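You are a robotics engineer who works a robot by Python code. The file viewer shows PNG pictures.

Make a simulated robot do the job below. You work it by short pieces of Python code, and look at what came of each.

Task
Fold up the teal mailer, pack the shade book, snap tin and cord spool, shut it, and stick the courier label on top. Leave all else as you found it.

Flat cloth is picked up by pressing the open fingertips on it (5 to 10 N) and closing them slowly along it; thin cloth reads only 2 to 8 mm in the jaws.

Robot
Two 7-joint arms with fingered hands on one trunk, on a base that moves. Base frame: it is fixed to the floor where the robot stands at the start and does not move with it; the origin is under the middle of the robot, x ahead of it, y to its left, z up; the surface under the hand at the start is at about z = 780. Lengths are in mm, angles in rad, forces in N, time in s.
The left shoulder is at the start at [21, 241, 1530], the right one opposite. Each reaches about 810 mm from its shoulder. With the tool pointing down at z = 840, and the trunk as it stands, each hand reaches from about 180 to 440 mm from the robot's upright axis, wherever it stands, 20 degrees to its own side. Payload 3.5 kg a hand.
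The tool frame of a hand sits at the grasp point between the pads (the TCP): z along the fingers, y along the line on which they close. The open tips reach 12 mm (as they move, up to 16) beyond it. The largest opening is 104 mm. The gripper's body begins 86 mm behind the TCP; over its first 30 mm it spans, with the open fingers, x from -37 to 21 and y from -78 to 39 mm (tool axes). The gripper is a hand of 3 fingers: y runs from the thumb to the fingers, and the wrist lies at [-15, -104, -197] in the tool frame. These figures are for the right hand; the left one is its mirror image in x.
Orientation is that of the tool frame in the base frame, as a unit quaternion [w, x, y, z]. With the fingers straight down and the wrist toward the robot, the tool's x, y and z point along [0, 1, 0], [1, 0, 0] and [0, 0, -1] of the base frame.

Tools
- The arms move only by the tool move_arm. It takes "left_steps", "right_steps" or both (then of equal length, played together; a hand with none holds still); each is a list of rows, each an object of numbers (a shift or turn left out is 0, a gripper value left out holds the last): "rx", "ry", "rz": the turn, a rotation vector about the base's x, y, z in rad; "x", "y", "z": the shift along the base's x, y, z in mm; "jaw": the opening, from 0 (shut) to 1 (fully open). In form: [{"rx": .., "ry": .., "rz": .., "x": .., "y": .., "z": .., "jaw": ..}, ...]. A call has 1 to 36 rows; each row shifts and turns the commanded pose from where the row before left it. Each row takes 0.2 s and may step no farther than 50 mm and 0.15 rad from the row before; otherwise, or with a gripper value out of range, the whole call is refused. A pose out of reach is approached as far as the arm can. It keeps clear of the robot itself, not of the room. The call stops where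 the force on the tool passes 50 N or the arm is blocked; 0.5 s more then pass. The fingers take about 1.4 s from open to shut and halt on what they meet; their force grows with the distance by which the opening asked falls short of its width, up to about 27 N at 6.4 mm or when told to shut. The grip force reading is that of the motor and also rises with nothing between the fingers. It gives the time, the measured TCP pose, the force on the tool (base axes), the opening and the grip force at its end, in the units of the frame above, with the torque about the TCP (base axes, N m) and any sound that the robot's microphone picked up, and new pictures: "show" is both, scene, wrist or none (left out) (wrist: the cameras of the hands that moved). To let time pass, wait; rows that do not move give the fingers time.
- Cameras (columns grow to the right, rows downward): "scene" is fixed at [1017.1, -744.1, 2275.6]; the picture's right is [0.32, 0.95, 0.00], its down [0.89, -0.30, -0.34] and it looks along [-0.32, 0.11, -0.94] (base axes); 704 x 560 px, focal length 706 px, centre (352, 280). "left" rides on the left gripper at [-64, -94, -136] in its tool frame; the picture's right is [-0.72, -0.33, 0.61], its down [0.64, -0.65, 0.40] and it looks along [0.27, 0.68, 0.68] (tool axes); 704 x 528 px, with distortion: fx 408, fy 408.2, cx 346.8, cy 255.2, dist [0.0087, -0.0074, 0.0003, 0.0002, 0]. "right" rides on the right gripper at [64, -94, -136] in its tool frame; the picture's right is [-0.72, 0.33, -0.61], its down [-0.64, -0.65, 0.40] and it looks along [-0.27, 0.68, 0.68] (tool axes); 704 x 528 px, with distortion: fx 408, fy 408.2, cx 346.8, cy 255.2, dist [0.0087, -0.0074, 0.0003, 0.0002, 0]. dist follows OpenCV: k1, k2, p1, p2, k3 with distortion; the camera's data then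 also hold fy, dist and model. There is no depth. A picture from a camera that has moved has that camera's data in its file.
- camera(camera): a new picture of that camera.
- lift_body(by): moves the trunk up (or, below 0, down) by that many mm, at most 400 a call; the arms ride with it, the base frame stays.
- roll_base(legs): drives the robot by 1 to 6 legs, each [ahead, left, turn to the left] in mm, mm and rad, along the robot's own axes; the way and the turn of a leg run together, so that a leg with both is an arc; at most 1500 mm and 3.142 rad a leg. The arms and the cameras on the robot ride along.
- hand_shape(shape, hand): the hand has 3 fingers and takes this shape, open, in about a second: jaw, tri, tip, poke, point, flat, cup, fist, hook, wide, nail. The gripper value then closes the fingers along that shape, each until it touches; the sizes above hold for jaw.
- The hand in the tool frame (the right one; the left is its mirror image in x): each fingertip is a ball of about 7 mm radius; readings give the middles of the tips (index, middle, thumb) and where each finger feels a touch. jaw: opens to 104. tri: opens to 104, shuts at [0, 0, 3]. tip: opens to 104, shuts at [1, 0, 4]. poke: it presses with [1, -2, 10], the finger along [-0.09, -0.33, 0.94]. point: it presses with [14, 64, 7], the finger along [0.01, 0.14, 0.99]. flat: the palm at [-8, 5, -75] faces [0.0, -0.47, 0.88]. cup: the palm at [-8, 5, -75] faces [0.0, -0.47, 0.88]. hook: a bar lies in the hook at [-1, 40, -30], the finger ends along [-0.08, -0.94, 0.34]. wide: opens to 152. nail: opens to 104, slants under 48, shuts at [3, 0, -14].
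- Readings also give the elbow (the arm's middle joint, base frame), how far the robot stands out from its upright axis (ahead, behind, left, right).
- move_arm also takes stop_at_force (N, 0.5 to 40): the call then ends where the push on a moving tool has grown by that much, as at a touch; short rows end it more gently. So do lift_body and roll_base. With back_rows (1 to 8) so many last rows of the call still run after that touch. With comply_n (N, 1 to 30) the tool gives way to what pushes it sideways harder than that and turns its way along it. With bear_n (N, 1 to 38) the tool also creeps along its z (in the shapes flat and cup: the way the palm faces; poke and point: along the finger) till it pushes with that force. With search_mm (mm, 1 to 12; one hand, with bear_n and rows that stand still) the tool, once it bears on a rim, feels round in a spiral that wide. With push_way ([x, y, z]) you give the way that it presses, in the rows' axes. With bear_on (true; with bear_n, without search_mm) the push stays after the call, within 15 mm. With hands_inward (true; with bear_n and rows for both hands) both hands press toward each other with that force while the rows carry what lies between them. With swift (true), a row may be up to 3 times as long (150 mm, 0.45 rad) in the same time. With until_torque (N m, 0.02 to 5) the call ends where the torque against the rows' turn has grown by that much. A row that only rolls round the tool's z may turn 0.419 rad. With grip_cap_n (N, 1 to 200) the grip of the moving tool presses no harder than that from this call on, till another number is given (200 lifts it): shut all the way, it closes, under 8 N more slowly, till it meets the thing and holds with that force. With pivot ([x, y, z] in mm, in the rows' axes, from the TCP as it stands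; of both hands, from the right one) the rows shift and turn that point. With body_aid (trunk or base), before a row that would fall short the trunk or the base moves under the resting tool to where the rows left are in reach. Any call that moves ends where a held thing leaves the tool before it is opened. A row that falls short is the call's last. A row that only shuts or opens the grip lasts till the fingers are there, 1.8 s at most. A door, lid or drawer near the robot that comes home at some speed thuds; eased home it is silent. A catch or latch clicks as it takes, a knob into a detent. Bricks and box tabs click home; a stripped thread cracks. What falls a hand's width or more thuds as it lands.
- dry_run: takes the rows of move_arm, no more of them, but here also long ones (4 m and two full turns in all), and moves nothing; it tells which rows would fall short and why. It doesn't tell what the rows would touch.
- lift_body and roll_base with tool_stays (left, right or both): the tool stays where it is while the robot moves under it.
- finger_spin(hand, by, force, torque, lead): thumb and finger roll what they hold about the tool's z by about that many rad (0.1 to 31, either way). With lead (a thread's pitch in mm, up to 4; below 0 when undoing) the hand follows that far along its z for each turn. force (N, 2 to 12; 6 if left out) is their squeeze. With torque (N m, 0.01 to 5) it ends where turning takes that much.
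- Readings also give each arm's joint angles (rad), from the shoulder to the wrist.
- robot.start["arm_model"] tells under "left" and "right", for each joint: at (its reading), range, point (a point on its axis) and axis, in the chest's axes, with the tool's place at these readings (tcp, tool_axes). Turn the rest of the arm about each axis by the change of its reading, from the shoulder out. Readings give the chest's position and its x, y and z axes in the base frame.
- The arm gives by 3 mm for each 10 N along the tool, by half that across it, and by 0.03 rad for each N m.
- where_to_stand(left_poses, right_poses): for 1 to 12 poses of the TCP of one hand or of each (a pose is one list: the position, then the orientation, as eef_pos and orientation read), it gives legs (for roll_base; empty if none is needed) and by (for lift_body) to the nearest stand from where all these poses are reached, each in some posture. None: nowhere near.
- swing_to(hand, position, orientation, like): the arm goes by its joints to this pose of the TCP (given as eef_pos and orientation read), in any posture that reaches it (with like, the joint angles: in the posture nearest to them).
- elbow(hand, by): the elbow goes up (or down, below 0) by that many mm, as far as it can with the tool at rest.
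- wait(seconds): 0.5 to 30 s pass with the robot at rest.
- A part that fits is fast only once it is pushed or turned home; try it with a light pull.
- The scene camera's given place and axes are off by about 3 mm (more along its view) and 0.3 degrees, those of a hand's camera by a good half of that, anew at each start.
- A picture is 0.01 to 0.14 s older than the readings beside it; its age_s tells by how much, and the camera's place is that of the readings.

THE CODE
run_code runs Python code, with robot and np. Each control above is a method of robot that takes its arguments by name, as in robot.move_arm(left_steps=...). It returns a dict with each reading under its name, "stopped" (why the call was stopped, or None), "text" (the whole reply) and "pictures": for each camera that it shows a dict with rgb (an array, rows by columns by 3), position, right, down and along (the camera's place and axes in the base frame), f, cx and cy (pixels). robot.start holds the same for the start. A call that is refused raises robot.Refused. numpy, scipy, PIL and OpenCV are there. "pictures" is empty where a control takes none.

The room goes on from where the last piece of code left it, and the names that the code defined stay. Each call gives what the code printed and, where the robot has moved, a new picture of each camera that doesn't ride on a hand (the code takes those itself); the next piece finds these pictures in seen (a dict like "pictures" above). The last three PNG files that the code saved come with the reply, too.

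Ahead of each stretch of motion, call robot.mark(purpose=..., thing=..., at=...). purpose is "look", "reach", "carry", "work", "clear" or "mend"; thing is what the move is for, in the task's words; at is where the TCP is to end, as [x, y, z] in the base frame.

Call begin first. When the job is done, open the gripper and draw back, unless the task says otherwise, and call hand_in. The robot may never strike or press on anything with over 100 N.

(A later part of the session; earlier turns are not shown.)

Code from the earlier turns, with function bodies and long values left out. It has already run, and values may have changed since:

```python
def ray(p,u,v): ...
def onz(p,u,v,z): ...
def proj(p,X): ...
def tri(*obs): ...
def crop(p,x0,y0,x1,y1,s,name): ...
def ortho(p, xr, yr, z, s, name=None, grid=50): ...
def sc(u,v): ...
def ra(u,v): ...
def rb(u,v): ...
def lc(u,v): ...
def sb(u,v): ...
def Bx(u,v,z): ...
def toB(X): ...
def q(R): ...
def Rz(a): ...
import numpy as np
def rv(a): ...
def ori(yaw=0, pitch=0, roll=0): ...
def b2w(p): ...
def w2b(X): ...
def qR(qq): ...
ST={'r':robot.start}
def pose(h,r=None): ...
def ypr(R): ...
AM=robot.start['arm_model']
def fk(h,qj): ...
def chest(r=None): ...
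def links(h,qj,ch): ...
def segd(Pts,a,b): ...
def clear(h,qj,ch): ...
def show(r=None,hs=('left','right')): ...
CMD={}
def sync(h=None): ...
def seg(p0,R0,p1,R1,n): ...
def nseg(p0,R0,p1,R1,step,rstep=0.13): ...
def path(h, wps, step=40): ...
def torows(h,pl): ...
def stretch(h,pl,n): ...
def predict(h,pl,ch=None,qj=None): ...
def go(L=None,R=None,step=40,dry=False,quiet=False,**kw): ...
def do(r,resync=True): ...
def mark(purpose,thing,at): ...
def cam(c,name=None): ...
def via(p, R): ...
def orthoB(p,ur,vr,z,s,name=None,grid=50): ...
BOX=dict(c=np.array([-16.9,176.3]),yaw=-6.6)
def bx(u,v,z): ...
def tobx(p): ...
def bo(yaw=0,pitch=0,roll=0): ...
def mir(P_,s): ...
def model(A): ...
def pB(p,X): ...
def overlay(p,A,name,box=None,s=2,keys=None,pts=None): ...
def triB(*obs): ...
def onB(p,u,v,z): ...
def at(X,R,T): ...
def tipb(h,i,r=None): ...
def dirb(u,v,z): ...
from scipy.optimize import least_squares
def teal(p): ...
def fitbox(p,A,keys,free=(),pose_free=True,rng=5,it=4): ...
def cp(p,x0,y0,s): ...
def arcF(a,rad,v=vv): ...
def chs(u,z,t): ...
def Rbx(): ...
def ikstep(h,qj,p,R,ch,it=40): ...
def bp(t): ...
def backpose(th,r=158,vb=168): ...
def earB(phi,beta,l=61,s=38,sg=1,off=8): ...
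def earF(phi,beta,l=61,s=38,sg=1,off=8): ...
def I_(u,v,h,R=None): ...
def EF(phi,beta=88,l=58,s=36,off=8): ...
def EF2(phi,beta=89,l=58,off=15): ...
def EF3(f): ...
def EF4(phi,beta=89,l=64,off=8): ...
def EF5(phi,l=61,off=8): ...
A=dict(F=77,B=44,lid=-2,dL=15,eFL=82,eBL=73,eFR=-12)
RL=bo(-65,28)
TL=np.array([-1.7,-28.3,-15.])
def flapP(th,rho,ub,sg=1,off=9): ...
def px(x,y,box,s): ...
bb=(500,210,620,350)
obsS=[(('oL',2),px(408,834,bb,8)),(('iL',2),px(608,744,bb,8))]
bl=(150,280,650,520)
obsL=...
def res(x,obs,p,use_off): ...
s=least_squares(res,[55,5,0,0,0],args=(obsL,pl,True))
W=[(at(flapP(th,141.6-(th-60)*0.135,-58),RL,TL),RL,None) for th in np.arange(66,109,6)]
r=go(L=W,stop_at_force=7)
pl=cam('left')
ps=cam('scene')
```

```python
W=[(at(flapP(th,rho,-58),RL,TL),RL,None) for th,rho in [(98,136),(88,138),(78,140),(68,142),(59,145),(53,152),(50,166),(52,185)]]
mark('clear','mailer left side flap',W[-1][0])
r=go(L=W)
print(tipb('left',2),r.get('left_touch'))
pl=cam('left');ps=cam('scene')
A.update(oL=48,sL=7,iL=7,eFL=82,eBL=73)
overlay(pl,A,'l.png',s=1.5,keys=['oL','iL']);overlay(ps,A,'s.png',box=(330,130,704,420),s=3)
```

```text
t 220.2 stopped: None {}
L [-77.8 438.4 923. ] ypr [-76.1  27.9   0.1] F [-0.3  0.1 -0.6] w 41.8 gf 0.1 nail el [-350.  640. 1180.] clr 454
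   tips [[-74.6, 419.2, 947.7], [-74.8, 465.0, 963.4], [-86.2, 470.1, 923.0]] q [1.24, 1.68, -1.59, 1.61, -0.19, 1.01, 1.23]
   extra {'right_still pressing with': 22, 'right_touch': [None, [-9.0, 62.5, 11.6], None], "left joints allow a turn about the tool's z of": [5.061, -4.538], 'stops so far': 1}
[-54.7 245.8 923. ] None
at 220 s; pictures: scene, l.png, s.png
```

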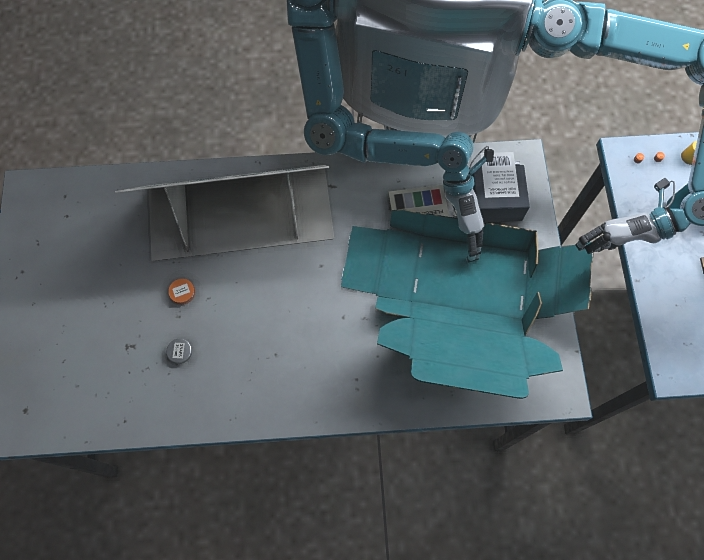

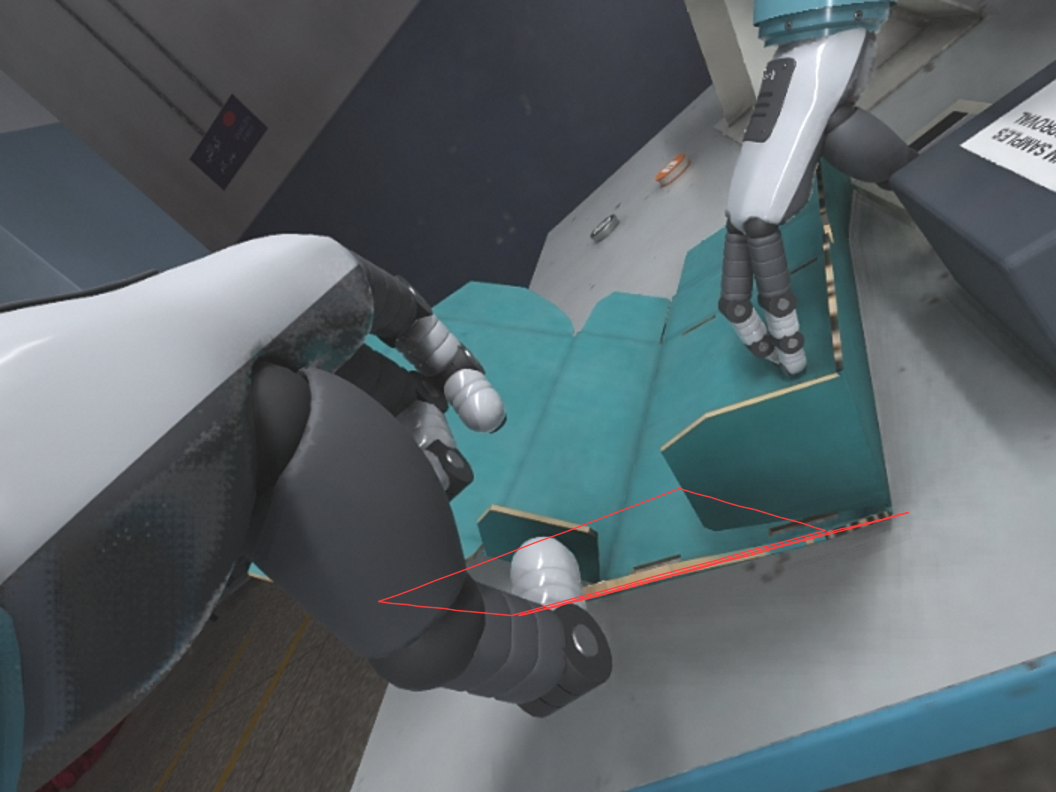

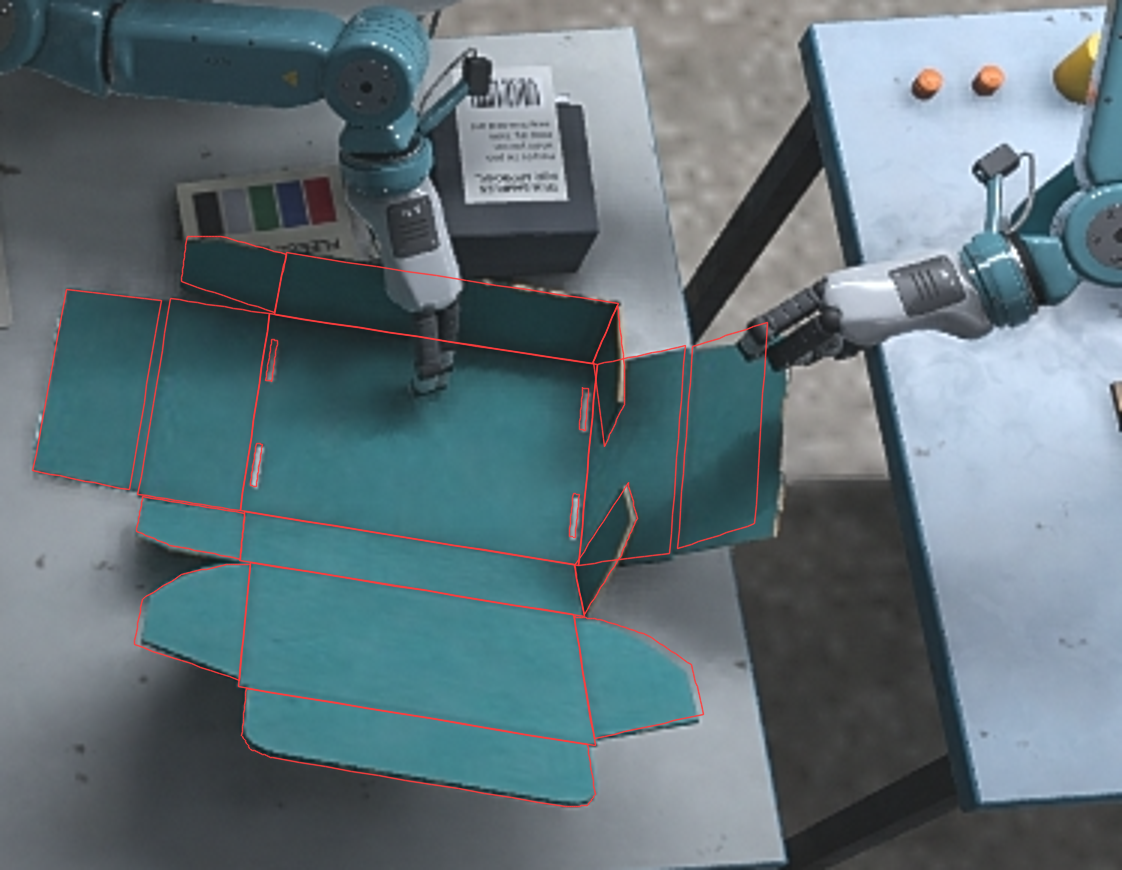

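```python
A.update(oL=44,sL=0,iL=0)
A=fitbox(ps,A,['oR','iR','lid','tuck','dR','iL','eBR'],free=['B','oL','lid'],rng=4)
sync()
print(tobx(CMD['right'][0]),tobx(CMD['left'][0]))
IR=np.array([6,59,3.])   # right index, open jaw
RR0=bo(-12,0)
def earpath(phis,beta,ls,s=45,off=8):
    return [bx(*earB(f,beta,l,s,-1,off)) for f,l in zip(phis,ls)]
top=at(bx(140,-186,781.2+100),RR0,IR)
pR=CMD['right'][0]
RW=[(pR+[0,0,45],None,None,25),(pR+[5,-5,90],None,None,25),(top,RR0,None,35),(at(bx(140,-186,781.2+27),RR0,IR),RR0,None,25)]
phis=[0,15,30,45,60,75,90,105,120,135,150,162,172];ls=[63,62,60,58,58,58,58,58,58,58,58,58,58]
RW2=[(at(X,RR0,IR),RR0,None) for X in earpath(phis,A['B'],ls)]
go(R=RW+RW2,dry=True)
for X in earpath(phis,A['B'],ls): print((tobx(X)-[0,0,781.2]).round())
```

```text
fit [-79.1 218.8] -11.49 {'B': np.float64(44.9), 'oL': np.float64(47.2), 'lid': np.float64(-2.1)} n 117 rms 0.64
[-94.05516088 -25.62093536 792.2       ] [-42.5197765 215.485585  923.       ]
right pred clr [28, 26, 23, 21, 18, 18, 16, 10, 3, -6, -15, -17, -18, -19, -14, -9, -3, 2, 8, 12, 17, 19, 22, 27, 34, 39, 43] maxerr 0 elbow [-328.  -37. 1001.] q [ 0.96 -0.4  -1.15  1.07 -0.03 -1.58  1.3 ] sh-wr 528
27 rows; every row is in reach
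right fingertips at the last pose, as now bent (base frame): [[629.0, -418.0, 809.0], [618.0, -431.0, 808.0], [535.0, -347.0, 817.0]]
[ 119. -186.   26.]
[ 107. -184.   38.]
[  97. -178.   48.]
[  88. -169.   57.]
[  80. -158.   65.]
[  75. -145.   70.]
[  72. -130.   73.]
[  72. -115.   73.]
[  75. -100.   70.]
[ 80. -87.  65.]
[ 88. -76.  57.]
[ 95. -70.  50.]
[102. -66.  43.]
at 220 s; pictures: scene
```

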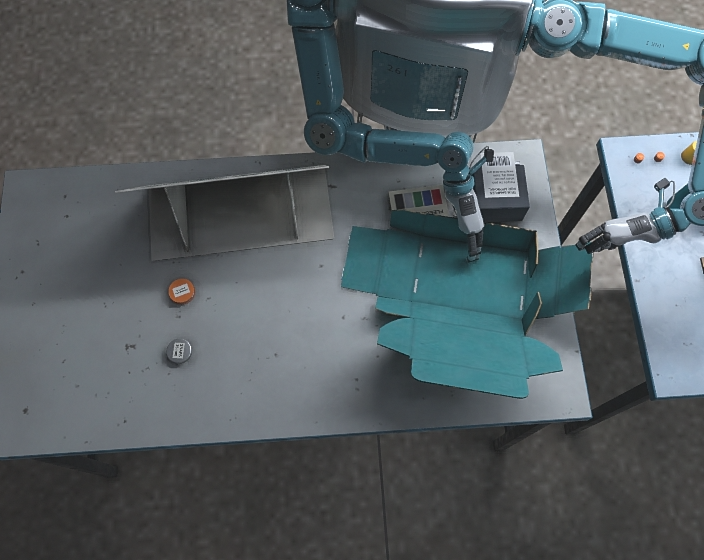

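```python
print(np.round(AM['right']['range'],2).tolist())
def jac(h,qj):
    t,Rt,pts,ax=fk(h,qj);return np.vstack([np.cross(ax,t-pts).T/300,ax.T])
def manifold(h,qj,p,R,ch=None,n=40,ds=0.06):
    ch=ch or chest();q0,e=ikstep(h,qj,p,R,ch,it=60);out=[(q0,e)];rg=np.array(AM[h]['range'])
    for sgn in (1,-1):
        q=q0.copy();prev=None;lst=[]
        for k in range(n):
            nv=np.linalg.svd(jac(h,q))[2][-1]
            if prev is None: nv=nv*sgn*np.sign(nv[2]+1e-9)
            elif nv@prev<0: nv=-nv
            prev=nv;q2=q+ds*nv
            if (q2<rg[:,0]+0.02).any() or (q2>rg[:,1]-0.02).any(): break
            q,e=ikstep(h,q2,p,R,ch);lst.append((q,e))
        out=(out+lst) if sgn==1 else (lst[::-1]+out)
    return out
def scan(h,p,R,ch=None,every=5,qj=None):
    ch=ch or chest()
    m=manifold(h,ST['r'][h+'_joint angles'] if qj is None else qj,p,R,ch)
    for q,e in m[::every]+[m[-1]]:
        L=links(h,q,ch);print('  el',L['el'].round(),'wr',L['wr'].round(),'clr',round(clear(h,q,ch)),'e',round(e),q.round(2))
X0=bx(136,-186,781.2+27)
for yw,pt,rl in [(-12,0,0),(-30,0,0),(-12,0,15),(-12,0,-15),(-20,20,0)]:
    R_=bo(yw,pt,rl);print(yw,pt,rl);scan('right',at(X0,R_,IR),R_,every=8)
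print('pinch');R_=bo(55,0);scan('right',bx(33,-89,781.2+35),R_,every=8)
```

```text
[[-1.15, 2.97], [-0.4, 2.57], [-2.57, 2.57], [0.03, 2.51], [-2.86, 2.86], [-2.01, 2.01], [-3.0, 3.0]]
-12 0 0
  el [-259. -102. 1208.] wr [-141.   55. 1009.] clr 51 e 0 [ 1.9  -0.26 -2.47  1.38  1.19 -0.87  2.11]
  el [-259. -144. 1166.] wr [-141.   55. 1008.] clr 20 e 0 [ 1.74 -0.11 -2.2   1.38  0.98 -1.09  1.97]
  el [-269. -170. 1114.] wr [-141.   55. 1008.] clr -14 e 0 [ 1.54 -0.   -1.93  1.38  0.77 -1.28  1.81]
  el [-287. -178. 1061.] wr [-141.   55. 1008.] clr -36 e 0 [ 1.33  0.04 -1.65  1.38  0.55 -1.42  1.62]
  el [-311. -167. 1013.] wr [-141.   55. 1008.] clr -34 e 0 [ 1.12  0.03 -1.37  1.38  0.31 -1.51  1.42]
  el [-338. -140.  973.] wr [-141.   55. 1008.] clr -20 e 0 [ 0.93 -0.04 -1.1   1.38  0.06 -1.56  1.2 ]
  el [-366. -100.  946.] wr [-141.   55. 1008.] clr 6 e 0 [ 0.75 -0.16 -0.84  1.38 -0.19 -1.54  0.97]
  el [-391.  -49.  936.] wr [-141.   55. 1008.] clr 44 e 0 [ 0.6  -0.33 -0.59  1.38 -0.45 -1.47  0.74]
  el [-396.  -35.  936.] wr [-141.   55. 1008.] clr 54 e 0 [ 0.57 -0.37 -0.53  1.38 -0.51 -1.44  0.69]
-30 0 0
  el [-261.  -70. 1178.] wr [-119.  102. 1009.] clr 66 e 0 [ 1.8  -0.36 -2.39  1.13  1.37 -1.1   2.14]
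  el [-260. -101. 1141.] wr [-119.  102. 1008.] clr 31 e 0 [ 1.64 -0.24 -2.12  1.13  1.09 -1.3   2.06]
  el [-268. -118. 1098.] wr [-119.  102. 1008.] clr -2 e 0 [ 1.47 -0.17 -1.85  1.13  0.81 -1.46  1.95]
  el [-283. -120. 1054.] wr [-119.  102. 1008.] clr -14 e 0 [ 1.29 -0.14 -1.57  1.13  0.52 -1.58  1.79]
  el [-304. -108. 1016.] wr [-119.  102. 1008.] clr -8 e 0 [ 1.11 -0.17 -1.31  1.13  0.23 -1.65  1.61]
  el [-327.  -84.  986.] wr [-119.  102. 1008.] clr 10 e 0 [ 0.94 -0.24 -1.04  1.13 -0.08 -1.67  1.42]
  el [-351.  -50.  969.] wr [-119.  102. 1008.] clr 40 e 0 [ 0.79 -0.35 -0.79  1.13 -0.38 -1.62  1.23]
  el [-357.  -40.  967.] wr [-119.  102. 1008.] clr 48 e 0 [ 0.76 -0.38 -0.72  1.13 -0.46 -1.6   1.19]
-12 0 15
  el [-260. -151. 1204.] wr [-162.    8.  996.] clr 9 e 0 [ 1.88 -0.1  -2.45  1.55  0.8  -0.77  2.48]
  el [-268. -195. 1156.] wr [-162.    8.  996.] clr -17 e 0 [ 1.7   0.06 -2.18  1.55  0.71 -0.94  2.23]
  el [-286. -220. 1101.] wr [-162.    8.  996.] clr -43 e 0 [ 1.49  0.17 -1.9   1.55  0.59 -1.1   2.  ]
  el [-310. -224. 1045.] wr [-162.    8.  996.] clr -42 e 0 [ 1.27  0.21 -1.6   1.55  0.45 -1.22  1.76]
  el [-338. -209.  993.] wr [-162.    8.  996.] clr -41 e 0 [ 1.04  0.19 -1.31  1.55  0.29 -1.31  1.53]
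  el [-368. -176.  951.] wr [-162.    8.  996.] clr -34 e 0 [ 0.82  0.1  -1.02  1.55  0.11 -1.36  1.28]
  el [-396. -126.  923.] wr [-162.    8.  996.] clr -10 e 0 [ 0.64 -0.05 -0.76  1.55 -0.08 -1.36  1.02]
  el [-419.  -65.  915.] wr [-162.    8.  996.] clr 24 e 0 [ 0.5  -0.25 -0.51  1.55 -0.27 -1.32  0.75]
  el [-427.  -33.  919.] wr [-162.    8.  996.] clr 41 e 0 [ 0.44 -0.36 -0.39  1.55 -0.36 -1.28  0.62]
-12 0 -15
  el [-261.  -69. 1176.] wr [-120.  103. 1007.] clr 66 e 0 [ 1.79 -0.37 -2.39  1.13  1.33 -1.14  1.75]
  el [-260. -100. 1140.] wr [-120.  103. 1007.] clr 31 e 0 [ 1.64 -0.25 -2.12  1.13  1.05 -1.33  1.67]
  el [-268. -117. 1097.] wr [-120.  103. 1007.] clr -2 e 0 [ 1.47 -0.17 -1.85  1.13  0.77 -1.49  1.55]
  el [-284. -119. 1054.] wr [-120.  103. 1007.] clr -13 e 0 [ 1.28 -0.15 -1.58  1.13  0.48 -1.6   1.39]
  el [-304. -107. 1016.] wr [-120.  103. 1007.] clr -7 e 0 [ 1.11 -0.17 -1.31  1.13  0.18 -1.66  1.21]
  el [-328.  -83.  986.] wr [-120.  103. 1007.] clr 11 e 0 [ 0.94 -0.24 -1.05  1.13 -0.12 -1.67  1.02]
  el [-352.  -49.  968.] wr [-120.  103. 1007.] clr 40 e 0 [ 0.79 -0.35 -0.79  1.13 -0.43 -1.62  0.83]
  el [-358.  -39.  966.] wr [-120.  103. 1007.] clr 49 e 0 [ 0.76 -0.38 -0.73  1.13 -0.5  -1.6   0.79]
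-20 20 0
  el [-263.  -70. 1142.] wr [-183.  107.  941.] clr 40 e 0 [ 1.67 -0.37 -2.45  1.29  0.84 -1.32  2.41]
  el [-267. -106. 1101.] wr [-183.  107.  941.] clr 3 e 0 [ 1.51 -0.22 -2.2   1.29  0.58 -1.46  2.23]
  el [-283. -128. 1055.] wr [-183.  107.  941.] clr -12 e 0 [ 1.33 -0.13 -1.94  1.29  0.31 -1.56  2.03]
  el [-309. -133. 1010.] wr [-183.  107.  940.] clr -13 e 0 [ 1.13 -0.08 -1.67  1.29  0.04 -1.6   1.82]
  el [-340. -123.  970.] wr [-183.  107.  940.] clr -3 e 0 [ 0.93 -0.09 -1.41  1.29 -0.24 -1.57  1.61]
  el [-374.  -98.  939.] wr [-183.  107.  940.] clr 19 e 0 [ 0.74 -0.14 -1.15  1.29 -0.5  -1.5   1.41]
  el [-408.  -59.  922.] wr [-183.  107.  940.] clr 53 e 0 [ 0.56 -0.25 -0.88  1.29 -0.76 -1.36  1.23]
  el [-430.  -23.  921.] wr [-183.  107.  940.] clr 83 e 0 [ 0.44 -0.37 -0.69  1.29 -0.95 -1.23  1.11]
pinch
  el [-261.  -96. 1219.] wr [-130.   42. 1013.] clr 55 e 0 [ 1.95 -0.29 -2.54  1.36  1.05 -0.11  1.32]
  el [-258. -125. 1198.] wr [-130.   42. 1013.] clr 39 e 0 [ 1.86 -0.18 -2.38  1.36  1.22 -0.25  0.97]
  el [-261. -161. 1153.] wr [-130.   42. 1013.] clr 10 e 0 [ 1.69 -0.04 -2.12  1.36  1.18 -0.47  0.73]
  el [-274. -181. 1100.] wr [-130.   42. 1013.] clr -23 e 0 [ 1.49  0.04 -1.82  1.36  1.06 -0.68  0.54]
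  el [-295. -182. 1047.] wr [-130.   42. 1013.] clr -42 e 0 [ 1.27  0.06 -1.52  1.36  0.92 -0.88  0.35]
  el [-320. -163.  999.] wr [-130.   42. 1013.] clr -36 e 0 [ 1.06  0.02 -1.23  1.36  0.75 -1.05  0.16]
  el [-347. -127.  963.] wr [-130.   42. 1013.] clr -17 e 0 [ 0.86 -0.08 -0.94  1.36  0.56 -1.2  -0.04]
  el [-373.  -78.  943.] wr [-130.   42. 1013.] clr 16 e 0 [ 0.7  -0.24 -0.67  1.36  0.35 -1.3  -0.27]
  el [-389.  -37.  941.] wr [-130.   42. 1013.] clr 46 e 0 [ 0.6  -0.38 -0.48  1.36  0.19 -1.35 -0.45]
at 220 s; pictures: none, as the robot has not moved
```

```python
print('now');scan('right',CMD['right'][0],CMD['right'][1],every=6)
pUp=CMD['right'][0]+[8,0,92]
for R_ in (CMD['right'][1],bo(-12,0)):
    print('lifted',ypr(R_));scan('right',pUp,R_,every=6)
print(ST['r']['right_elbow'],w2b(ST['r']['right_elbow']),{k:ST['r'][k] for k in ST['r'] if 'stand' in k or 'base' in k})
```

```text
now
  el [-265.  -64. 1138.] wr [-278.  171.  987.] clr 57 e 0 [ 1.63 -0.37 -2.17  1.6   0.69 -1.1   1.89]
  el [-271.  -89. 1091.] wr [-278.  171.  987.] clr 19 e 0 [ 1.45 -0.27 -2.02  1.6   0.58 -1.23  1.7 ]
  el [-289. -103. 1044.] wr [-278.  171.  987.] clr 10 e 0 [ 1.27 -0.2  -1.86  1.6   0.44 -1.33  1.51]
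  el [-315. -106. 1000.] wr [-278.  171.  987.] clr 12 e 0 [ 1.08 -0.16 -1.69  1.6   0.3  -1.4   1.32]
  el [-348.  -98.  962.] wr [-278.  171.  987.] clr 22 e 0 [ 0.89 -0.16 -1.52  1.6   0.14 -1.45  1.12]
  el [-386.  -81.  932.] wr [-278.  171.  987.] clr 42 e 0 [ 0.7  -0.18 -1.36  1.6  -0.02 -1.46  0.92]
  el [-425.  -55.  913.] wr [-278.  171.  987.] clr 74 e 0 [ 0.52 -0.23 -1.2   1.6  -0.17 -1.44  0.71]
  el [-464.  -21.  907.] wr [-278.  171.  987.] clr 116 e 0 [ 0.34 -0.32 -1.04  1.6  -0.33 -1.39  0.51]
  el [-483.   -3.  908.] wr [-278.  171.  987.] clr 140 e 0 [ 0.25 -0.37 -0.97  1.6  -0.4  -1.35  0.41]
lifted [14.5  1.2 -0.2]
  el [-269.  -59. 1238.] wr [-270.  171. 1079.] clr 140 e 0 [ 1.99 -0.38 -2.08  1.73  0.97 -1.02  1.91]
  el [-259.  -86. 1189.] wr [-270.  171. 1079.] clr 96 e 0 [ 1.8  -0.29 -1.95  1.73  0.86 -1.2   1.76]
  el [-261. -103. 1135.] wr [-270.  171. 1079.] clr 50 e 0 [ 1.6  -0.23 -1.81  1.73  0.74 -1.36  1.6 ]
  el [-273. -109. 1082.] wr [-270.  171. 1079.] clr 16 e 0 [ 1.39 -0.19 -1.67  1.73  0.59 -1.49  1.43]
  el [-294. -104. 1034.] wr [-270.  171. 1079.] clr 10 e 0 [ 1.2  -0.19 -1.52  1.73  0.43 -1.59  1.24]
  el [-322.  -89.  992.] wr [-270.  171. 1079.] clr 14 e 0 [ 1.   -0.21 -1.38  1.73  0.26 -1.66  1.05]
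  el [-356.  -67.  960.] wr [-270.  171. 1079.] clr 33 e 0 [ 0.82 -0.26 -1.25  1.73  0.08 -1.7   0.85]
  el [-392.  -37.  938.] wr [-270.  171. 1079.] clr 66 e 0 [ 0.63 -0.33 -1.13  1.73 -0.11 -1.69  0.65]
  el [-411.  -20.  932.] wr [-270.  171. 1079.] clr 87 e 0 [ 0.54 -0.37 -1.07  1.73 -0.2  -1.68  0.54]
lifted [-23.5  -0.    0. ]
  el [-335.  -31.  994.] wr [-261.  228. 1069.] clr 49 e 24 [ 0.94 -0.4  -1.37  1.47  0.05 -2.01  1.52]
  el [-335.  -31.  994.] wr [-261.  228. 1069.] clr 49 e 24 [ 0.94 -0.4  -1.37  1.47  0.05 -2.01  1.52]
[207.9, -523.0, 946.4] [-370.35536331  -91.26634026  946.4       ] {'stands out': [428.0, 240.0, 648.0, 302.0]}
at 220 s; pictures: none, as the robot has not moved
```

```python
AX=w2b([88.3,-247.3,0])
def chturn(d,du=0,dv=0,dz=0):
    c,A_=chest();Rt=Rz(np.radians(d));return (AX+Rt@(c-AX)+[du,dv,dz],Rt@A_)
def carry(h,d,du=0,dv=0,dz=0,q=None,pR_=None):
    q=ST['r'][h+'_joint angles'] if q is None else q;p,R=pR_ or CMD[h]
    for f in np.linspace(0,1,12)[1:]: q,e=ikstep(h,q,p,R,chturn(d*f,du*f,dv*f,dz*f))
    return q
def pinchpath(beta0):
    out=[]
    for b,f in [(beta0,95),(beta0,105),(55,110),(65,115),(75,120),(88,124)]:
        out.append((bx(*earB(f,b,58,36,-1,0)),bo(70-(f-95)*0.5,0),None))
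    return out
RR0=bo(-5,8)
top=at(bx(140,-186,781.2+100),RR0,IR)
RW=[(pR+[0,0,45],None,None,25),(pR+[5,-5,90],None,None,25),(top,RR0,None,35),(at(bx(140,-186,781.2+27),RR0,IR),RR0,None,25)]
RW2=[(at(X,RR0,IR),RR0,None) for X in earpath(phis,A['B'],ls)]
RW3=[(bx(50,-100,781.2+125),bo(30,0),None),(bx(70,-125,781.2+125),bo(70,0),None)]+pinchpath(45)
pl_=path('right',RW+RW2+RW3)
m=manifold('right',ST['r']['right_joint angles'],*CMD['right'])
for zt in (935,915):
    q=min(m,key=lambda x:abs(links('right',x[0],chest())['el'][2]-zt)+(1000 if x[0][0]<0.45 else 0))[0]
    print('elbow low',links('right',q,chest())['el'].round());predict('right',pl_,qj=q)
for d in (10,15,20):
    q=carry('right',d);print('turn',d,links('right',q,chturn(d))['el'].round());predict('right',pl_,ch=chturn(d),qj=q)
```

```text
elbow low [-379.  -85.  937.]
right pred clr [35, 33, 30, 28, 24, 23, 20, 14, 7, -3, -14, -16, -18, -19, -11, -5, 2, 8, 14, 18, 22, 25, 27, 28, 31, 34, 36, 24, 16, 7, -1, -8, -16, -24, -32, -36, -35, -33, -41, -41, -42, -41, -36, -31, -27] maxerr 0 elbow [-336. -143.  976.] q [ 0.94 -0.03 -1.04  1.36  0.65 -1.15  0.02] sh-wr 487
elbow low [-419.  -60.  916.]
right pred clr [66, 64, 62, 61, 52, 46, 41, 37, 28, 17, 6, 4, 3, 2, 10, 16, 24, 31, 38, 44, 50, 51, 54, 57, 60, 62, 63, 50, 39, 30, 20, 11, 2, -7, -17, -26, -35, -42, -40, -39, -31, -25, -19, -13, -7] maxerr 0 elbow [-356. -110.  954.] q [ 0.8  -0.13 -0.83  1.36  0.5  -1.25 -0.14] sh-wr 487
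turn 10 [-333.  -98.  936.]
right pred clr [-7, -9, -12, -15, -16, -14, -13, -16, -22, -29, -37, -41, -40, -45, -36, -29, -23, -18, -15, -12, -12, -11, -11, -13, -13, -11, -10, -17, -23, -29, -34, -38, -42, -43, -42, -44, -43, -42, -42, -41, -44, -42, -42, -43, -41] maxerr 0 elbow [-302. -175.  972.] q [ 0.92  0.22 -1.05  1.59  0.65 -1.17  0.21] sh-wr 447
turn 15 [-317. -100.  932.]
right pred clr [-23, -26, -29, -30, -33, -31, -28, -28, -32, -38, -43, -43, -43, -42, -41, -38, -32, -28, -25, -24, -24, -26, -26, -29, -30, -29, -28, -33, -38, -43, -43, -43, -43, -43, -42, -44, -42, -41, -42, -43, -41, -43, -43, -41, -44] maxerr 0 elbow [-289. -184.  969.] q [ 0.88  0.33 -1.01  1.7   0.63 -1.19  0.27] sh-wr 427
turn 20 [-300. -102.  929.]
right pred clr [-39, -42, -42, -39, -48, -46, -43, -40, -42, -43, -43, -43, -42, -40, -42, -42, -40, -37, -35, -35, -37, -38, -41, -43, -45, -46, -44, -45, -44, -45, -46, -46, -44, -44, -42, -43, -42, -45, -43, -41, -43, -42, -43, -43, -42] maxerr 0 elbow [-276. -192.  967.] q [ 0.82  0.44 -0.96  1.8   0.61 -1.2   0.32] sh-wr 406
at 220 s; pictures: none, as the robot has not moved
```

```python
sync()
RRp=bo(4,4)
pp=bx(-83,-27,781.2+21)
pp2=pp+[22,77,0]
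go(R=[(pR+[0,0,8],None,None),(pp,RRp,0.0,8),(pp2,RRp,None,10)],dry=True)
mark('reach','mailer front wall',pp)
r=go(R=[(CMD['right'][0]+[0,0,9],None,None),(pp,RRp,0.45,8)],quiet=True)
r=go(R=[(None,None,0.0)],grip_cap_n=24)
ps=cam('scene');A['F']=88
A=fitbox(ps,A,['oR','iR','lid','tuck','dR','iL','eBR'],free=['B','oL'],rng=4)
overlay(ps,A,'s.png',box=(330,130,704,420),s=3);pr=cam('right','r.png')
```

```text
right pred clr [29, 34, 41, 50, 54, 60, 66, 69, 65, 60, 57, 55, 55] maxerr 104 elbow [-345.  -28.  984.] q [ 0.91 -0.4  -1.57  1.08  0.04 -1.55  1.46] sh-wr 527
13 rows; right hand would fall short: row 9, 10, 11, 12, 13 (row 9: joint 2 at its end (1 is at the shoulder); short by 9.0 mm and 0.0 rad; no clear posture reaches the last pose from here; it does with the base 0.0 mm ahead and 100.0 to the left; it does with the tool turned by [0.244, -0.105, 0.0] rad about the base axes; with body_aid the robot looks for a place from which the rows are in reach)
right fingertips at the last pose, as now bent (base frame): [[586.0, -247.0, 788.0], [579.0, -262.0, 787.0], [476.0, -204.0, 788.0]]
t 222.9 stopped: None {}
R [-171.4  207.7  793.9] ypr [-6.8  0.7  0.5] F [ 2.9 -0.7  6.7] w 14.6 gf 24.2 jaw el [-350.  -66.  964.] clr 31
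   tips [[-160.2, 211.9, 792.1], [-162.6, 196.1, 792.4], [-175.2, 209.8, 796.1]] q [0.86, -0.26, -1.52, 1.49, 0.05, -1.65, 1.41]
   extra {'left_mean force': [0.24, 0.01, 0.27], 'right_mean force': [1.57, -0.95, 5.08], 'right_touch': [[6.0, 6.0, 3.0], [-11.0, 4.4, 1.9], [1.8, 1.3, -2.6]], "right joints allow a turn about the tool's z of": [0.0, -2.443], 'stops so far': 1}
fit [-82.1 219.9] -10.93 {'B': np.float64(44.9), 'oL': np.float64(46.1)} n 117 rms 0.65
at 223 s; pictures: scene, s.png, r.png
```

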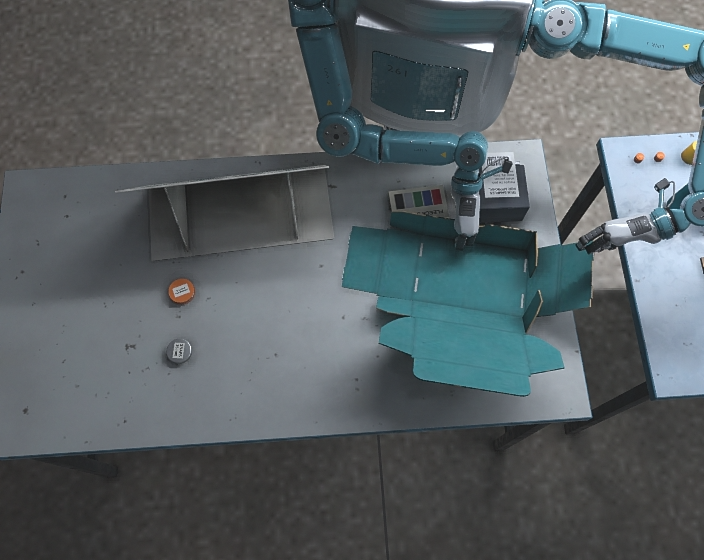

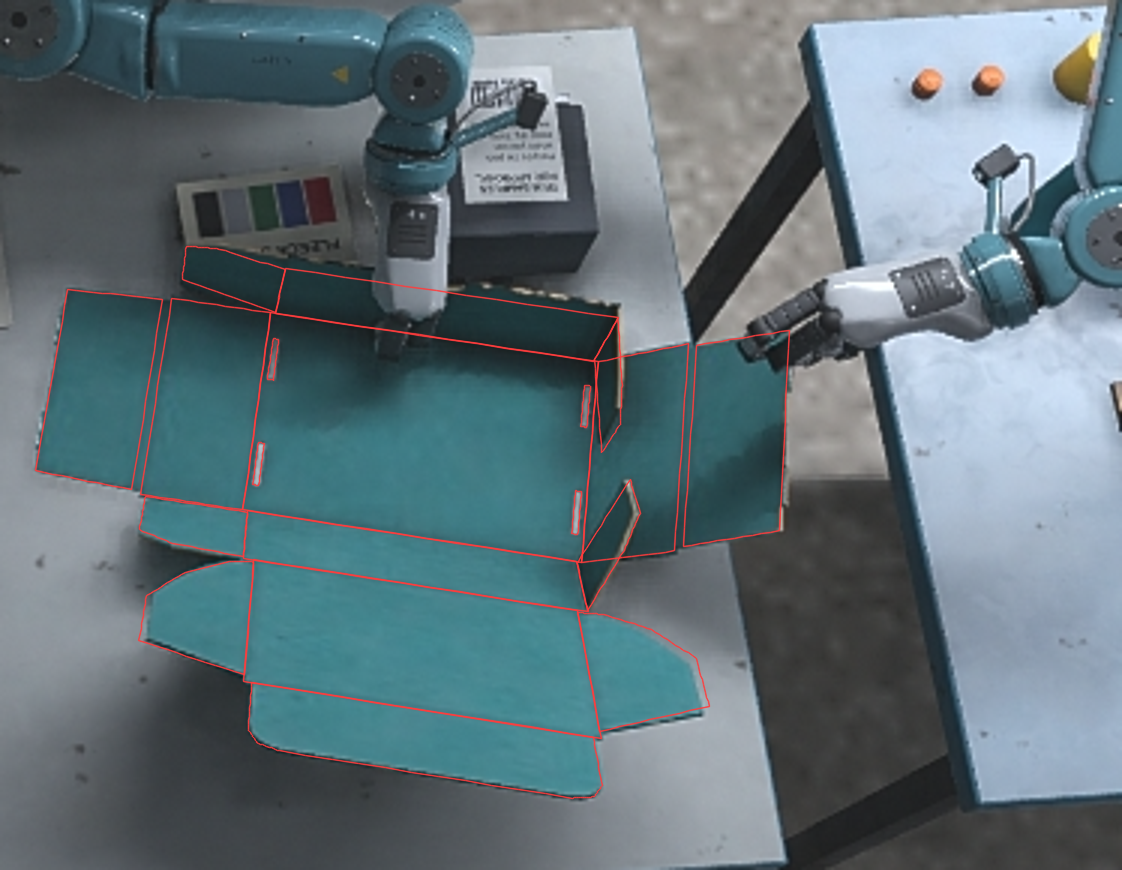

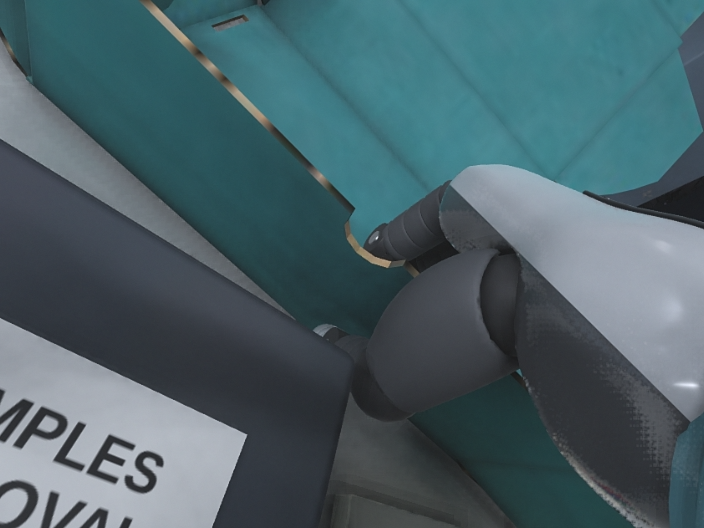

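```python
sync();keep=dict(c=BOX['c'].copy(),yaw=BOX['yaw']);keepC=dict(CMD)
print('shoulders',links('right',ST['r']['right_joint angles'],chest())['sh'].round(),links('left',ST['r']['left_joint angles'],chest())['sh'].round())
def simR(d,q,Pstart):
    CMD['right']=Pstart;ch=chturn(d);p0=Pstart[0]
    RR0=bo(-5,8);top=at(bx(140,-186,781.2+100),RR0,IR)
    RW=[(p0+[0,0,45],None,None,45),(p0+[5,-5,90],None,None,45),(top,RR0,None,50),(at(bx(140,-186,781.2+27),RR0,IR),RR0,None,40)]
    RW2=[(at(X,RR0,IR),RR0,None) for X in earpath(phis,A['B'],ls)][::2]
    RW3=[(bx(50,-100,781.2+125),bo(30,0),None),(bx(70,-125,781.2+125),bo(70,0),None)]+pinchpath(45)
    predict('right',path('right',RW+RW2+RW3),ch=ch,qj=q)
for d in (13,17,21):
    print('== turn',d)
    CMD.update(keepC);BOX.update(c=keep['c'].copy(),yaw=keep['yaw'])
    p0,R0_=CMD['right'];q=ST['r']['right_joint angles']
    q=predict('right',path('right',[(p0+[15,30,4],None,None,10)]),qj=q)
    cl=[]
    for f in np.linspace(0,1,6)[1:]:
        q,e=ikstep('right',q,p0+[15,30,4],R0_,chturn(d*f));cl.append(round(clear('right',q,chturn(d*f))))
    print('stay-turn clr',cl,links('right',q,chturn(d))['el'].round(),q.round(2))
    CMD['right']=(p0+[15,30,4],R0_);q=predict('right',path('right',[(p0+[24,80,4],None,None,10)]),ch=chturn(d),qj=q)
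    BOX.update(c=keep['c']+[24,80]);simR(d,q,(p0+[24,80,4],R0_))
    m=manifold('right',q,p0+[24,80,4],R0_,chturn(d));ql=min(m,key=lambda x:x[0][0])[0];print('low',links('right',ql,chturn(d))['el'].round());simR(d,ql,(p0+[24,80,4],R0_))
    qh=max(m,key=lambda x:x[0][0])[0];print('high',links('right',qh,chturn(d))['el'].round(),'min clr on the way',round(min(clear('right',x[0],chturn(d)) for x in m if x[0][0]>=q[0])));simR(d,qh,(p0+[24,80,4],R0_))
CMD.update(keepC);BOX.update(c=keep['c'].copy(),yaw=keep['yaw'])
```

```text
shoulders [-559. -117. 1177.] [-430.  346. 1177.]
== turn 13
right pred clr [35, 39, 45, 51] maxerr 0 elbow [-348.  -33.  977.] q [ 0.88 -0.38 -1.51  1.32  0.06 -1.6   1.4 ] sh-wr 494
stay-turn clr [42, 33, 25, 18, 12] [-302.  -42.  960.] [ 0.87 -0.16 -1.42  1.54  0.04 -1.75  1.49]
right pred clr [20, 28, 36, 45, 54, 62] maxerr 0 elbow [-307.    9.  979.] q [ 0.9  -0.34 -1.42  1.28  0.04 -1.67  1.5 ] sh-wr 499
right pred clr [62, 61, 61, 30, -1, -28, -38, -44, -43, -40, -39, -35, -33, -25, 2, 28, 42, 16, -6, -25, -39, -41, -42, -43, -42, -41, -39, -36, -41, -43, -43, -42, -42, -42, -43] maxerr 0 elbow [-257. -114.  999.] q [ 1.06  0.06 -1.19  1.37  0.65 -1.08  0.33] sh-wr 486
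low [-344.   21.  954.]
right pred clr [86, 83, 79, 51, 22, -4, -25, -31, -29, -27, -23, -19, -17, -1, 23, 45, 57, 34, 14, -3, -17, -29, -38, -39, -40, -42, -43, -43, -43, -42, -43, -40, -37, -35, -33] maxerr 3 elbow [-279.  -94.  973.] q [ 0.92 -0.   -0.99  1.37  0.53 -1.17  0.19] sh-wr 486
high [-247.   15. 1073.] min clr on the way 53
right pred clr [65, 66, 69, 49, 36, 32, 33, 30, 9, -11, -16, -6, 5, 8, 18, 32, 42, 27, 25, 33, 45, 57, 58, 59, 59, 59, 57, 53, 37, 21, 23, 23, 20, 14, 7] maxerr 0 elbow [-210. -125. 1100.] q [ 1.48  0.1  -1.8   1.37  0.95 -0.75  0.74] sh-wr 486
== turn 17
right pred clr [35, 39, 45, 51] maxerr 0 elbow [-348.  -33.  977.] q [ 0.88 -0.38 -1.51  1.32  0.06 -1.6   1.4 ] sh-wr 494
stay-turn clr [39, 28, 18, 11, 5] [-288.  -43.  956.] [ 0.86 -0.1  -1.4   1.61  0.03 -1.79  1.52]
right pred clr [13, 21, 30, 38, 46, 55] maxerr 0 elbow [-292.    7.  972.] q [ 0.89 -0.27 -1.4   1.36  0.03 -1.72  1.52] sh-wr 487
right pred clr [56, 55, 56, 25, -5, -34, -45, -47, -46, -44, -42, -43, -45, -33, -5, 19, 30, 7, -14, -33, -47, -46, -45, -46, -48, -46, -45, -45, -46, -44, -44, -46, -48, -45, -46] maxerr 0 elbow [-244. -121.  995.] q [ 1.03  0.16 -1.17  1.46  0.63 -1.11  0.39] sh-wr 470
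low [-362.   31.  936.]
right pred clr [101, 99, 95, 69, 42, 16, -8, -29, -25, -21, -15, -12, -2, 17, 39, 57, 64, 45, 29, 14, 1, -10, -22, -32, -41, -48, -47, -44, -48, -47, -46, -43, -38, -32, -28] maxerr 1 elbow [-290.  -78.  947.] q [ 0.79 -0.   -0.79  1.46  0.41 -1.27  0.09] sh-wr 470
high [-223.   34. 1116.] min clr on the way 46
right pred clr [99, 104, 109, 98, 91, 88, 85, 77, 57, 38, 36, 48, 62, 66, 68, 69, 68, 67, 73, 83, 94, 106, 104, 103, 102, 102, 102, 99, 83, 67, 70, 68, 64, 58, 50] maxerr 0 elbow [-184. -115. 1145.] q [ 1.66  0.14 -2.04  1.46  0.95 -0.62  1.  ] sh-wr 470
== turn 21
right pred clr [35, 39, 45, 51] maxerr 0 elbow [-348.  -33.  977.] q [ 0.88 -0.38 -1.51  1.32  0.06 -1.6   1.4 ] sh-wr 494
stay-turn clr [36, 23, 13, 5, 2] [-274.  -43.  952.] [ 0.85 -0.03 -1.38  1.68  0.03 -1.84  1.55]
right pred clr [9, 17, 25, 33, 41, 48] maxerr 0 elbow [-278.    6.  966.] q [ 0.89 -0.19 -1.37  1.44  0.03 -1.77  1.55] sh-wr 474
right pred clr [50, 50, 51, 21, -9, -37, -46, -46, -45, -45, -44, -46, -45, -36, -9, 12, 21, -1, -20, -37, -46, -46, -48, -48, -46, -46, -48, -46, -48, -47, -46, -48, -43, -49, -45] maxerr 0 elbow [-231. -128.  992.] q [ 1.01  0.26 -1.14  1.56  0.61 -1.13  0.44] sh-wr 454
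low [-377.   41.  924.]
right pred clr [114, 111, 107, 83, 58, 33, 9, -13, -13, -11, -5, 1, 15, 34, 54, 68, 72, 57, 42, 30, 18, 9, -2, -13, -23, -31, -38, -45, -43, -42, -33, -29, -24, -18, -14] maxerr 0 elbow [-298.  -63.  929.] q [ 0.68 -0.01 -0.63  1.56  0.32 -1.34  0.02] sh-wr 454
high [-211.   59. 1154.] min clr on the way 41
right pred clr [132, 137, 143, 136, 131, 128, 126, 112, 94, 78, 77, 90, 105, 109, 109, 104, 99, 103, 110, 119, 128, 138, 138, 135, 134, 135, 136, 130, 118, 106, 111, 104, 96, 89, 80] maxerr 0 elbow [-166. -100. 1176.] q [ 1.77  0.18 -2.2   1.56  0.87 -0.55  1.25] sh-wr 454
at 223 s; pictures: none, as the robot has not moved
```

```python
sync();p0=CMD['right'][0]
BOXn=BOX['c']+[38,28]
pLpre=bx(0,125,781.2+160)+[38,28,0]
RWp=[(p0+[0,0,3.5],None,None),(p0+[38,28,3.5],None,None,7)]
LWp=[(pLpre,bo(-52,8),None,15)]
d=go(L=LWp,R=RWp,dry=True)
if 'every row is in reach' in d['text'] and 'short' not in d['text']:
    mark('carry','teal mailer',p0+[38,28,3.5])
    r=go(L=LWp,R=RWp)
    BOX['c']=BOXn;ps=cam('scene');A['F']=80
    A=fitbox(ps,A,['oR','iR','lid','tuck','dR','eBR'],free=['B'],rng=8)
    overlay(ps,A,'s.png',box=(330,130,704,420),s=3)
```

```text
left pred clr [453, 453, 453, 453, 453, 453, 453, 453] maxerr 0 elbow [-310.  624. 1167.] q [ 1.3   1.53 -1.32  1.84 -1.12  0.76  2.38] sh-wr 396
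right pred clr [31, 33, 35, 37, 41, 44, 48, 52] maxerr 0 elbow [-342.  -30.  986.] q [ 0.91 -0.4  -1.48  1.23  0.08 -1.54  1.37] sh-wr 507
8 rows; every row is in reach
left fingertips at the last pose, as now bent (base frame): [[682.0, -212.0, 959.0], [686.0, -175.0, 988.0], [672.0, -156.0, 953.0]]
right fingertips at the last pose, as now bent (base frame): [[541.0, -279.0, 792.0], [534.0, -294.0, 793.0], [527.0, -277.0, 796.0]]
t 225.4 stopped: None {}
L [-20.2 369.4 940.1] ypr [-63.    8.   -0.1] F [-0.8  0.4  0.1] w 41.8 gf 0.1 nail el [-310.  626. 1169.] clr 454
   tips [[-9.3, 345.0, 956.7], [-16.2, 382.4, 986.6], [-34.6, 396.5, 951.2]] q [1.28, 1.52, -1.31, 1.84, -1.12, 0.76, 2.38]
R [-134.   235.1  793.8] ypr [-6.7  0.4  0.3] F [-0.8 -1.3  2.4] w 7.1 gf 24.1 jaw el [-334.  -35. 1000.] clr 47
   tips [[-125.5, 236.6, 790.7], [-127.4, 223.2, 791.9], [-138.0, 236.5, 793.9]] q [0.97, -0.39, -1.54, 1.23, 0.17, -1.52, 1.43]
   extra {'right_touch': [[3.5, 3.7, 2.8], [-9.5, 1.6, 3.8], [0.5, 0.7, 0.8]], "left joints allow a turn about the tool's z of": [5.76, -0.349], "right joints allow a turn about the tool's z of": [0.0, -1.92], 'stops so far': 1}
fit [-48.  241.1] -14.65 {'B': np.float64(45.3)} n 98 rms 0.73
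at 225 s; pictures: scene, s.png
```

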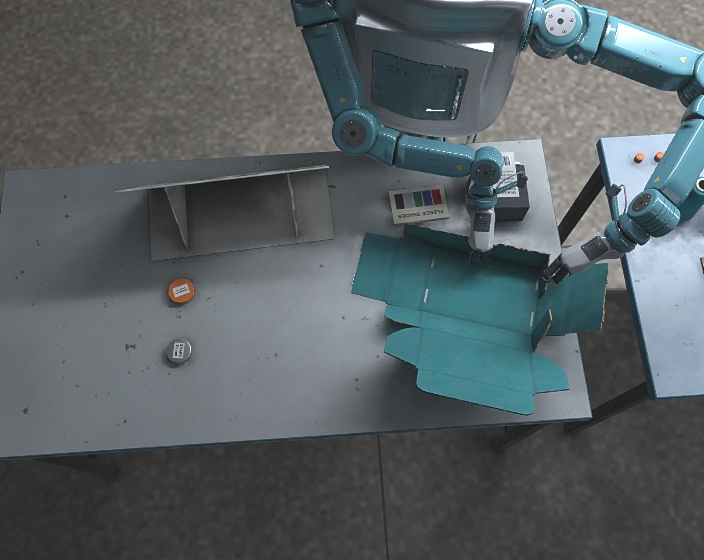

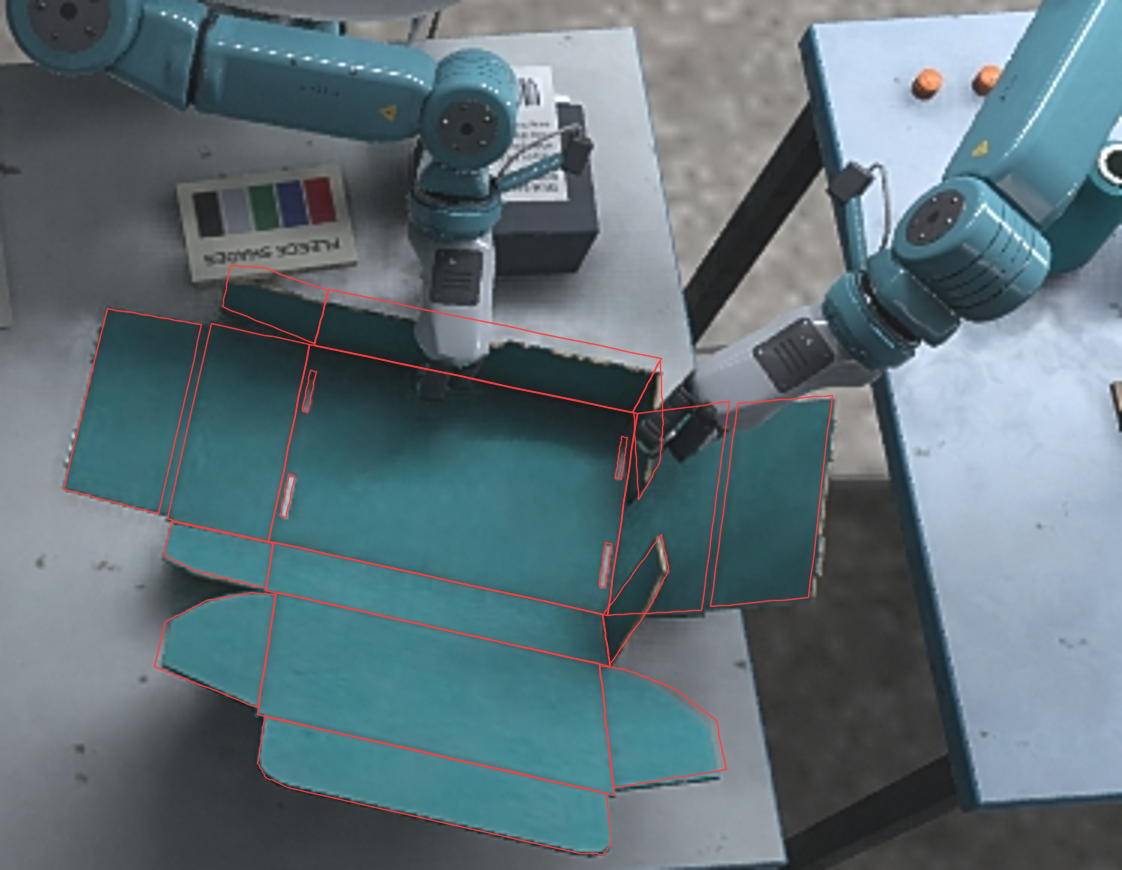

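```python
mark('carry','teal mailer',[-145,274,794])
r=do(robot.roll_base(legs=[[0,0,float(np.radians(5.3))]]))
if not r['stopped']:
    r=do(robot.roll_base(legs=[[0,0,float(np.radians(13))]],tool_stays='both'))
print(r['text'][:400]);print(chest())
ps=cam('scene');A['F']=95
BOX['c']=AX[:2]+Rz(np.radians(5.3))[:2,:2]@(BOX['c']-AX[:2])+[0,-4];BOX['yaw']+=3
A=fitbox(ps,A,['oR','iR','lid','tuck','dR','eBR'],free=['B'],rng=8)
A=fitbox(ps,A,['oR','iR','lid','tuck','dR','eBR'],free=['B'],rng=4)
overlay(ps,A,'s.png',box=(330,130,704,420),s=3);pr=cam('right','r.png')
```

```text
t 226.4 stopped: None {}
L [-44.2 420.5 939.5] ypr [-57.5   8.2  -0.1] F [-0.2 -0.4  0.1] w 41.8 gf 0.0 nail el [-354.  645. 1168.] clr 473
   tips [[-31.0, 397.3, 956.2], [-41.5, 433.9, 985.9], [-61.1, 446.2, 950.5]] q [1.28, 1.52, -1.31, 1.84, -1.11, 0.76, 2.37]
R [-145.8  276.4  794.9] ypr [-1.5  0.6  0.4] F [-0.3  0.6  2.8] w 7.1 gf 24.3 jaw el [-318.  -12.  997.] clr 55
   tips [[-136.6, 279.5, 792.2], [-138.8, 265.6, 793.0], [-149.1, 278.3, 794.8]] q [0.97, -0.39, -1.55, 1.22, 0.16, -1.52, 1.44]
   extra {'right_touch': [[3.7, 5.2, 2.7], [-9.0, 1.7, 1.6], [1.4, 1.1, -0.4]], 'stops so far': 1}
t 228.9 stopped: None {}
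L [-45.8 422.4 940.9] ypr [-57.1   8.1   0. ] F [-0.2 -0.7  0.4] w 41.8 gf 0.0 nail el [-366.  644. 1131.] clr 515
   tips [[-32.5, 399.3, 957.5], [-43.3, 435.7, 987.4], [-62.9, 447.9, 952.0]] q [1.37, 1.1, -1.28, 1.65, -1.26, 0.9, 2.44]
R [-144.9  276.9  794.4] ypr [-1.2  0.7  0.5] F [-0.5 -0.1  0.2] w 6.3 gf 24.0 jaw el [-265.  -17.  979.] clr 27
   tips [[-135.6, 281.9, 792.1], [-137.0, 264.8, 791.3], [-148.2, 278.8, 794.3]] q [0.97, -0.15, -1.47, 1.47, 0.14, -1.68, 1.54]
   extra {'right_touch': [[4.7, 5.3, 3.1], [-9.2, 2.3, 2.4], [1.2, 1.1, 0.0]], 'stops so far': 1}
clock: 228.9
left_eef_pos: [669.5, -127.9, 940.9]
left_orientation: [0.07, 0.988, 0.137, 0.01]
left_ft_force: [-0.4, -0.6, 0.4]
left_moment: [0.02, -0.02, -0.01]
left_width: 41.8
left_finger_force: 0.0
left_shape: nail
left_fingertips: [[-1.4, 28.7, -12.7], [9.4, -3.2, -47.4], [-0.5, -28.9, -15.3]]
left_joint angles: [1.367, 1.103, -1.283, 1.649, -1.257, 0.895, 2.445]
left_elbow: [429.2, 178.6, 11
(array([-510.57292009,  137.24774415, 1181.6       ]), array([[ 9.87652589e-01, -5.19948956e-02,  1.47632253e-01],
       [ 5.14196879e-02,  9.98672985e-01,  7.56952848e-03],
       [-1.47800000e-01,  1.00000000e-04,  9.89000000e-01]]))
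fit [-60.5 285.7] -13.93 {'B': np.float64(46.0)} n 104 rms 0.78
fit [-60.5 285.4] -13.87 {'B': np.float64(46.0)} n 103 rms 0.68
at 229 s; pictures: scene, s.png, r.png
```

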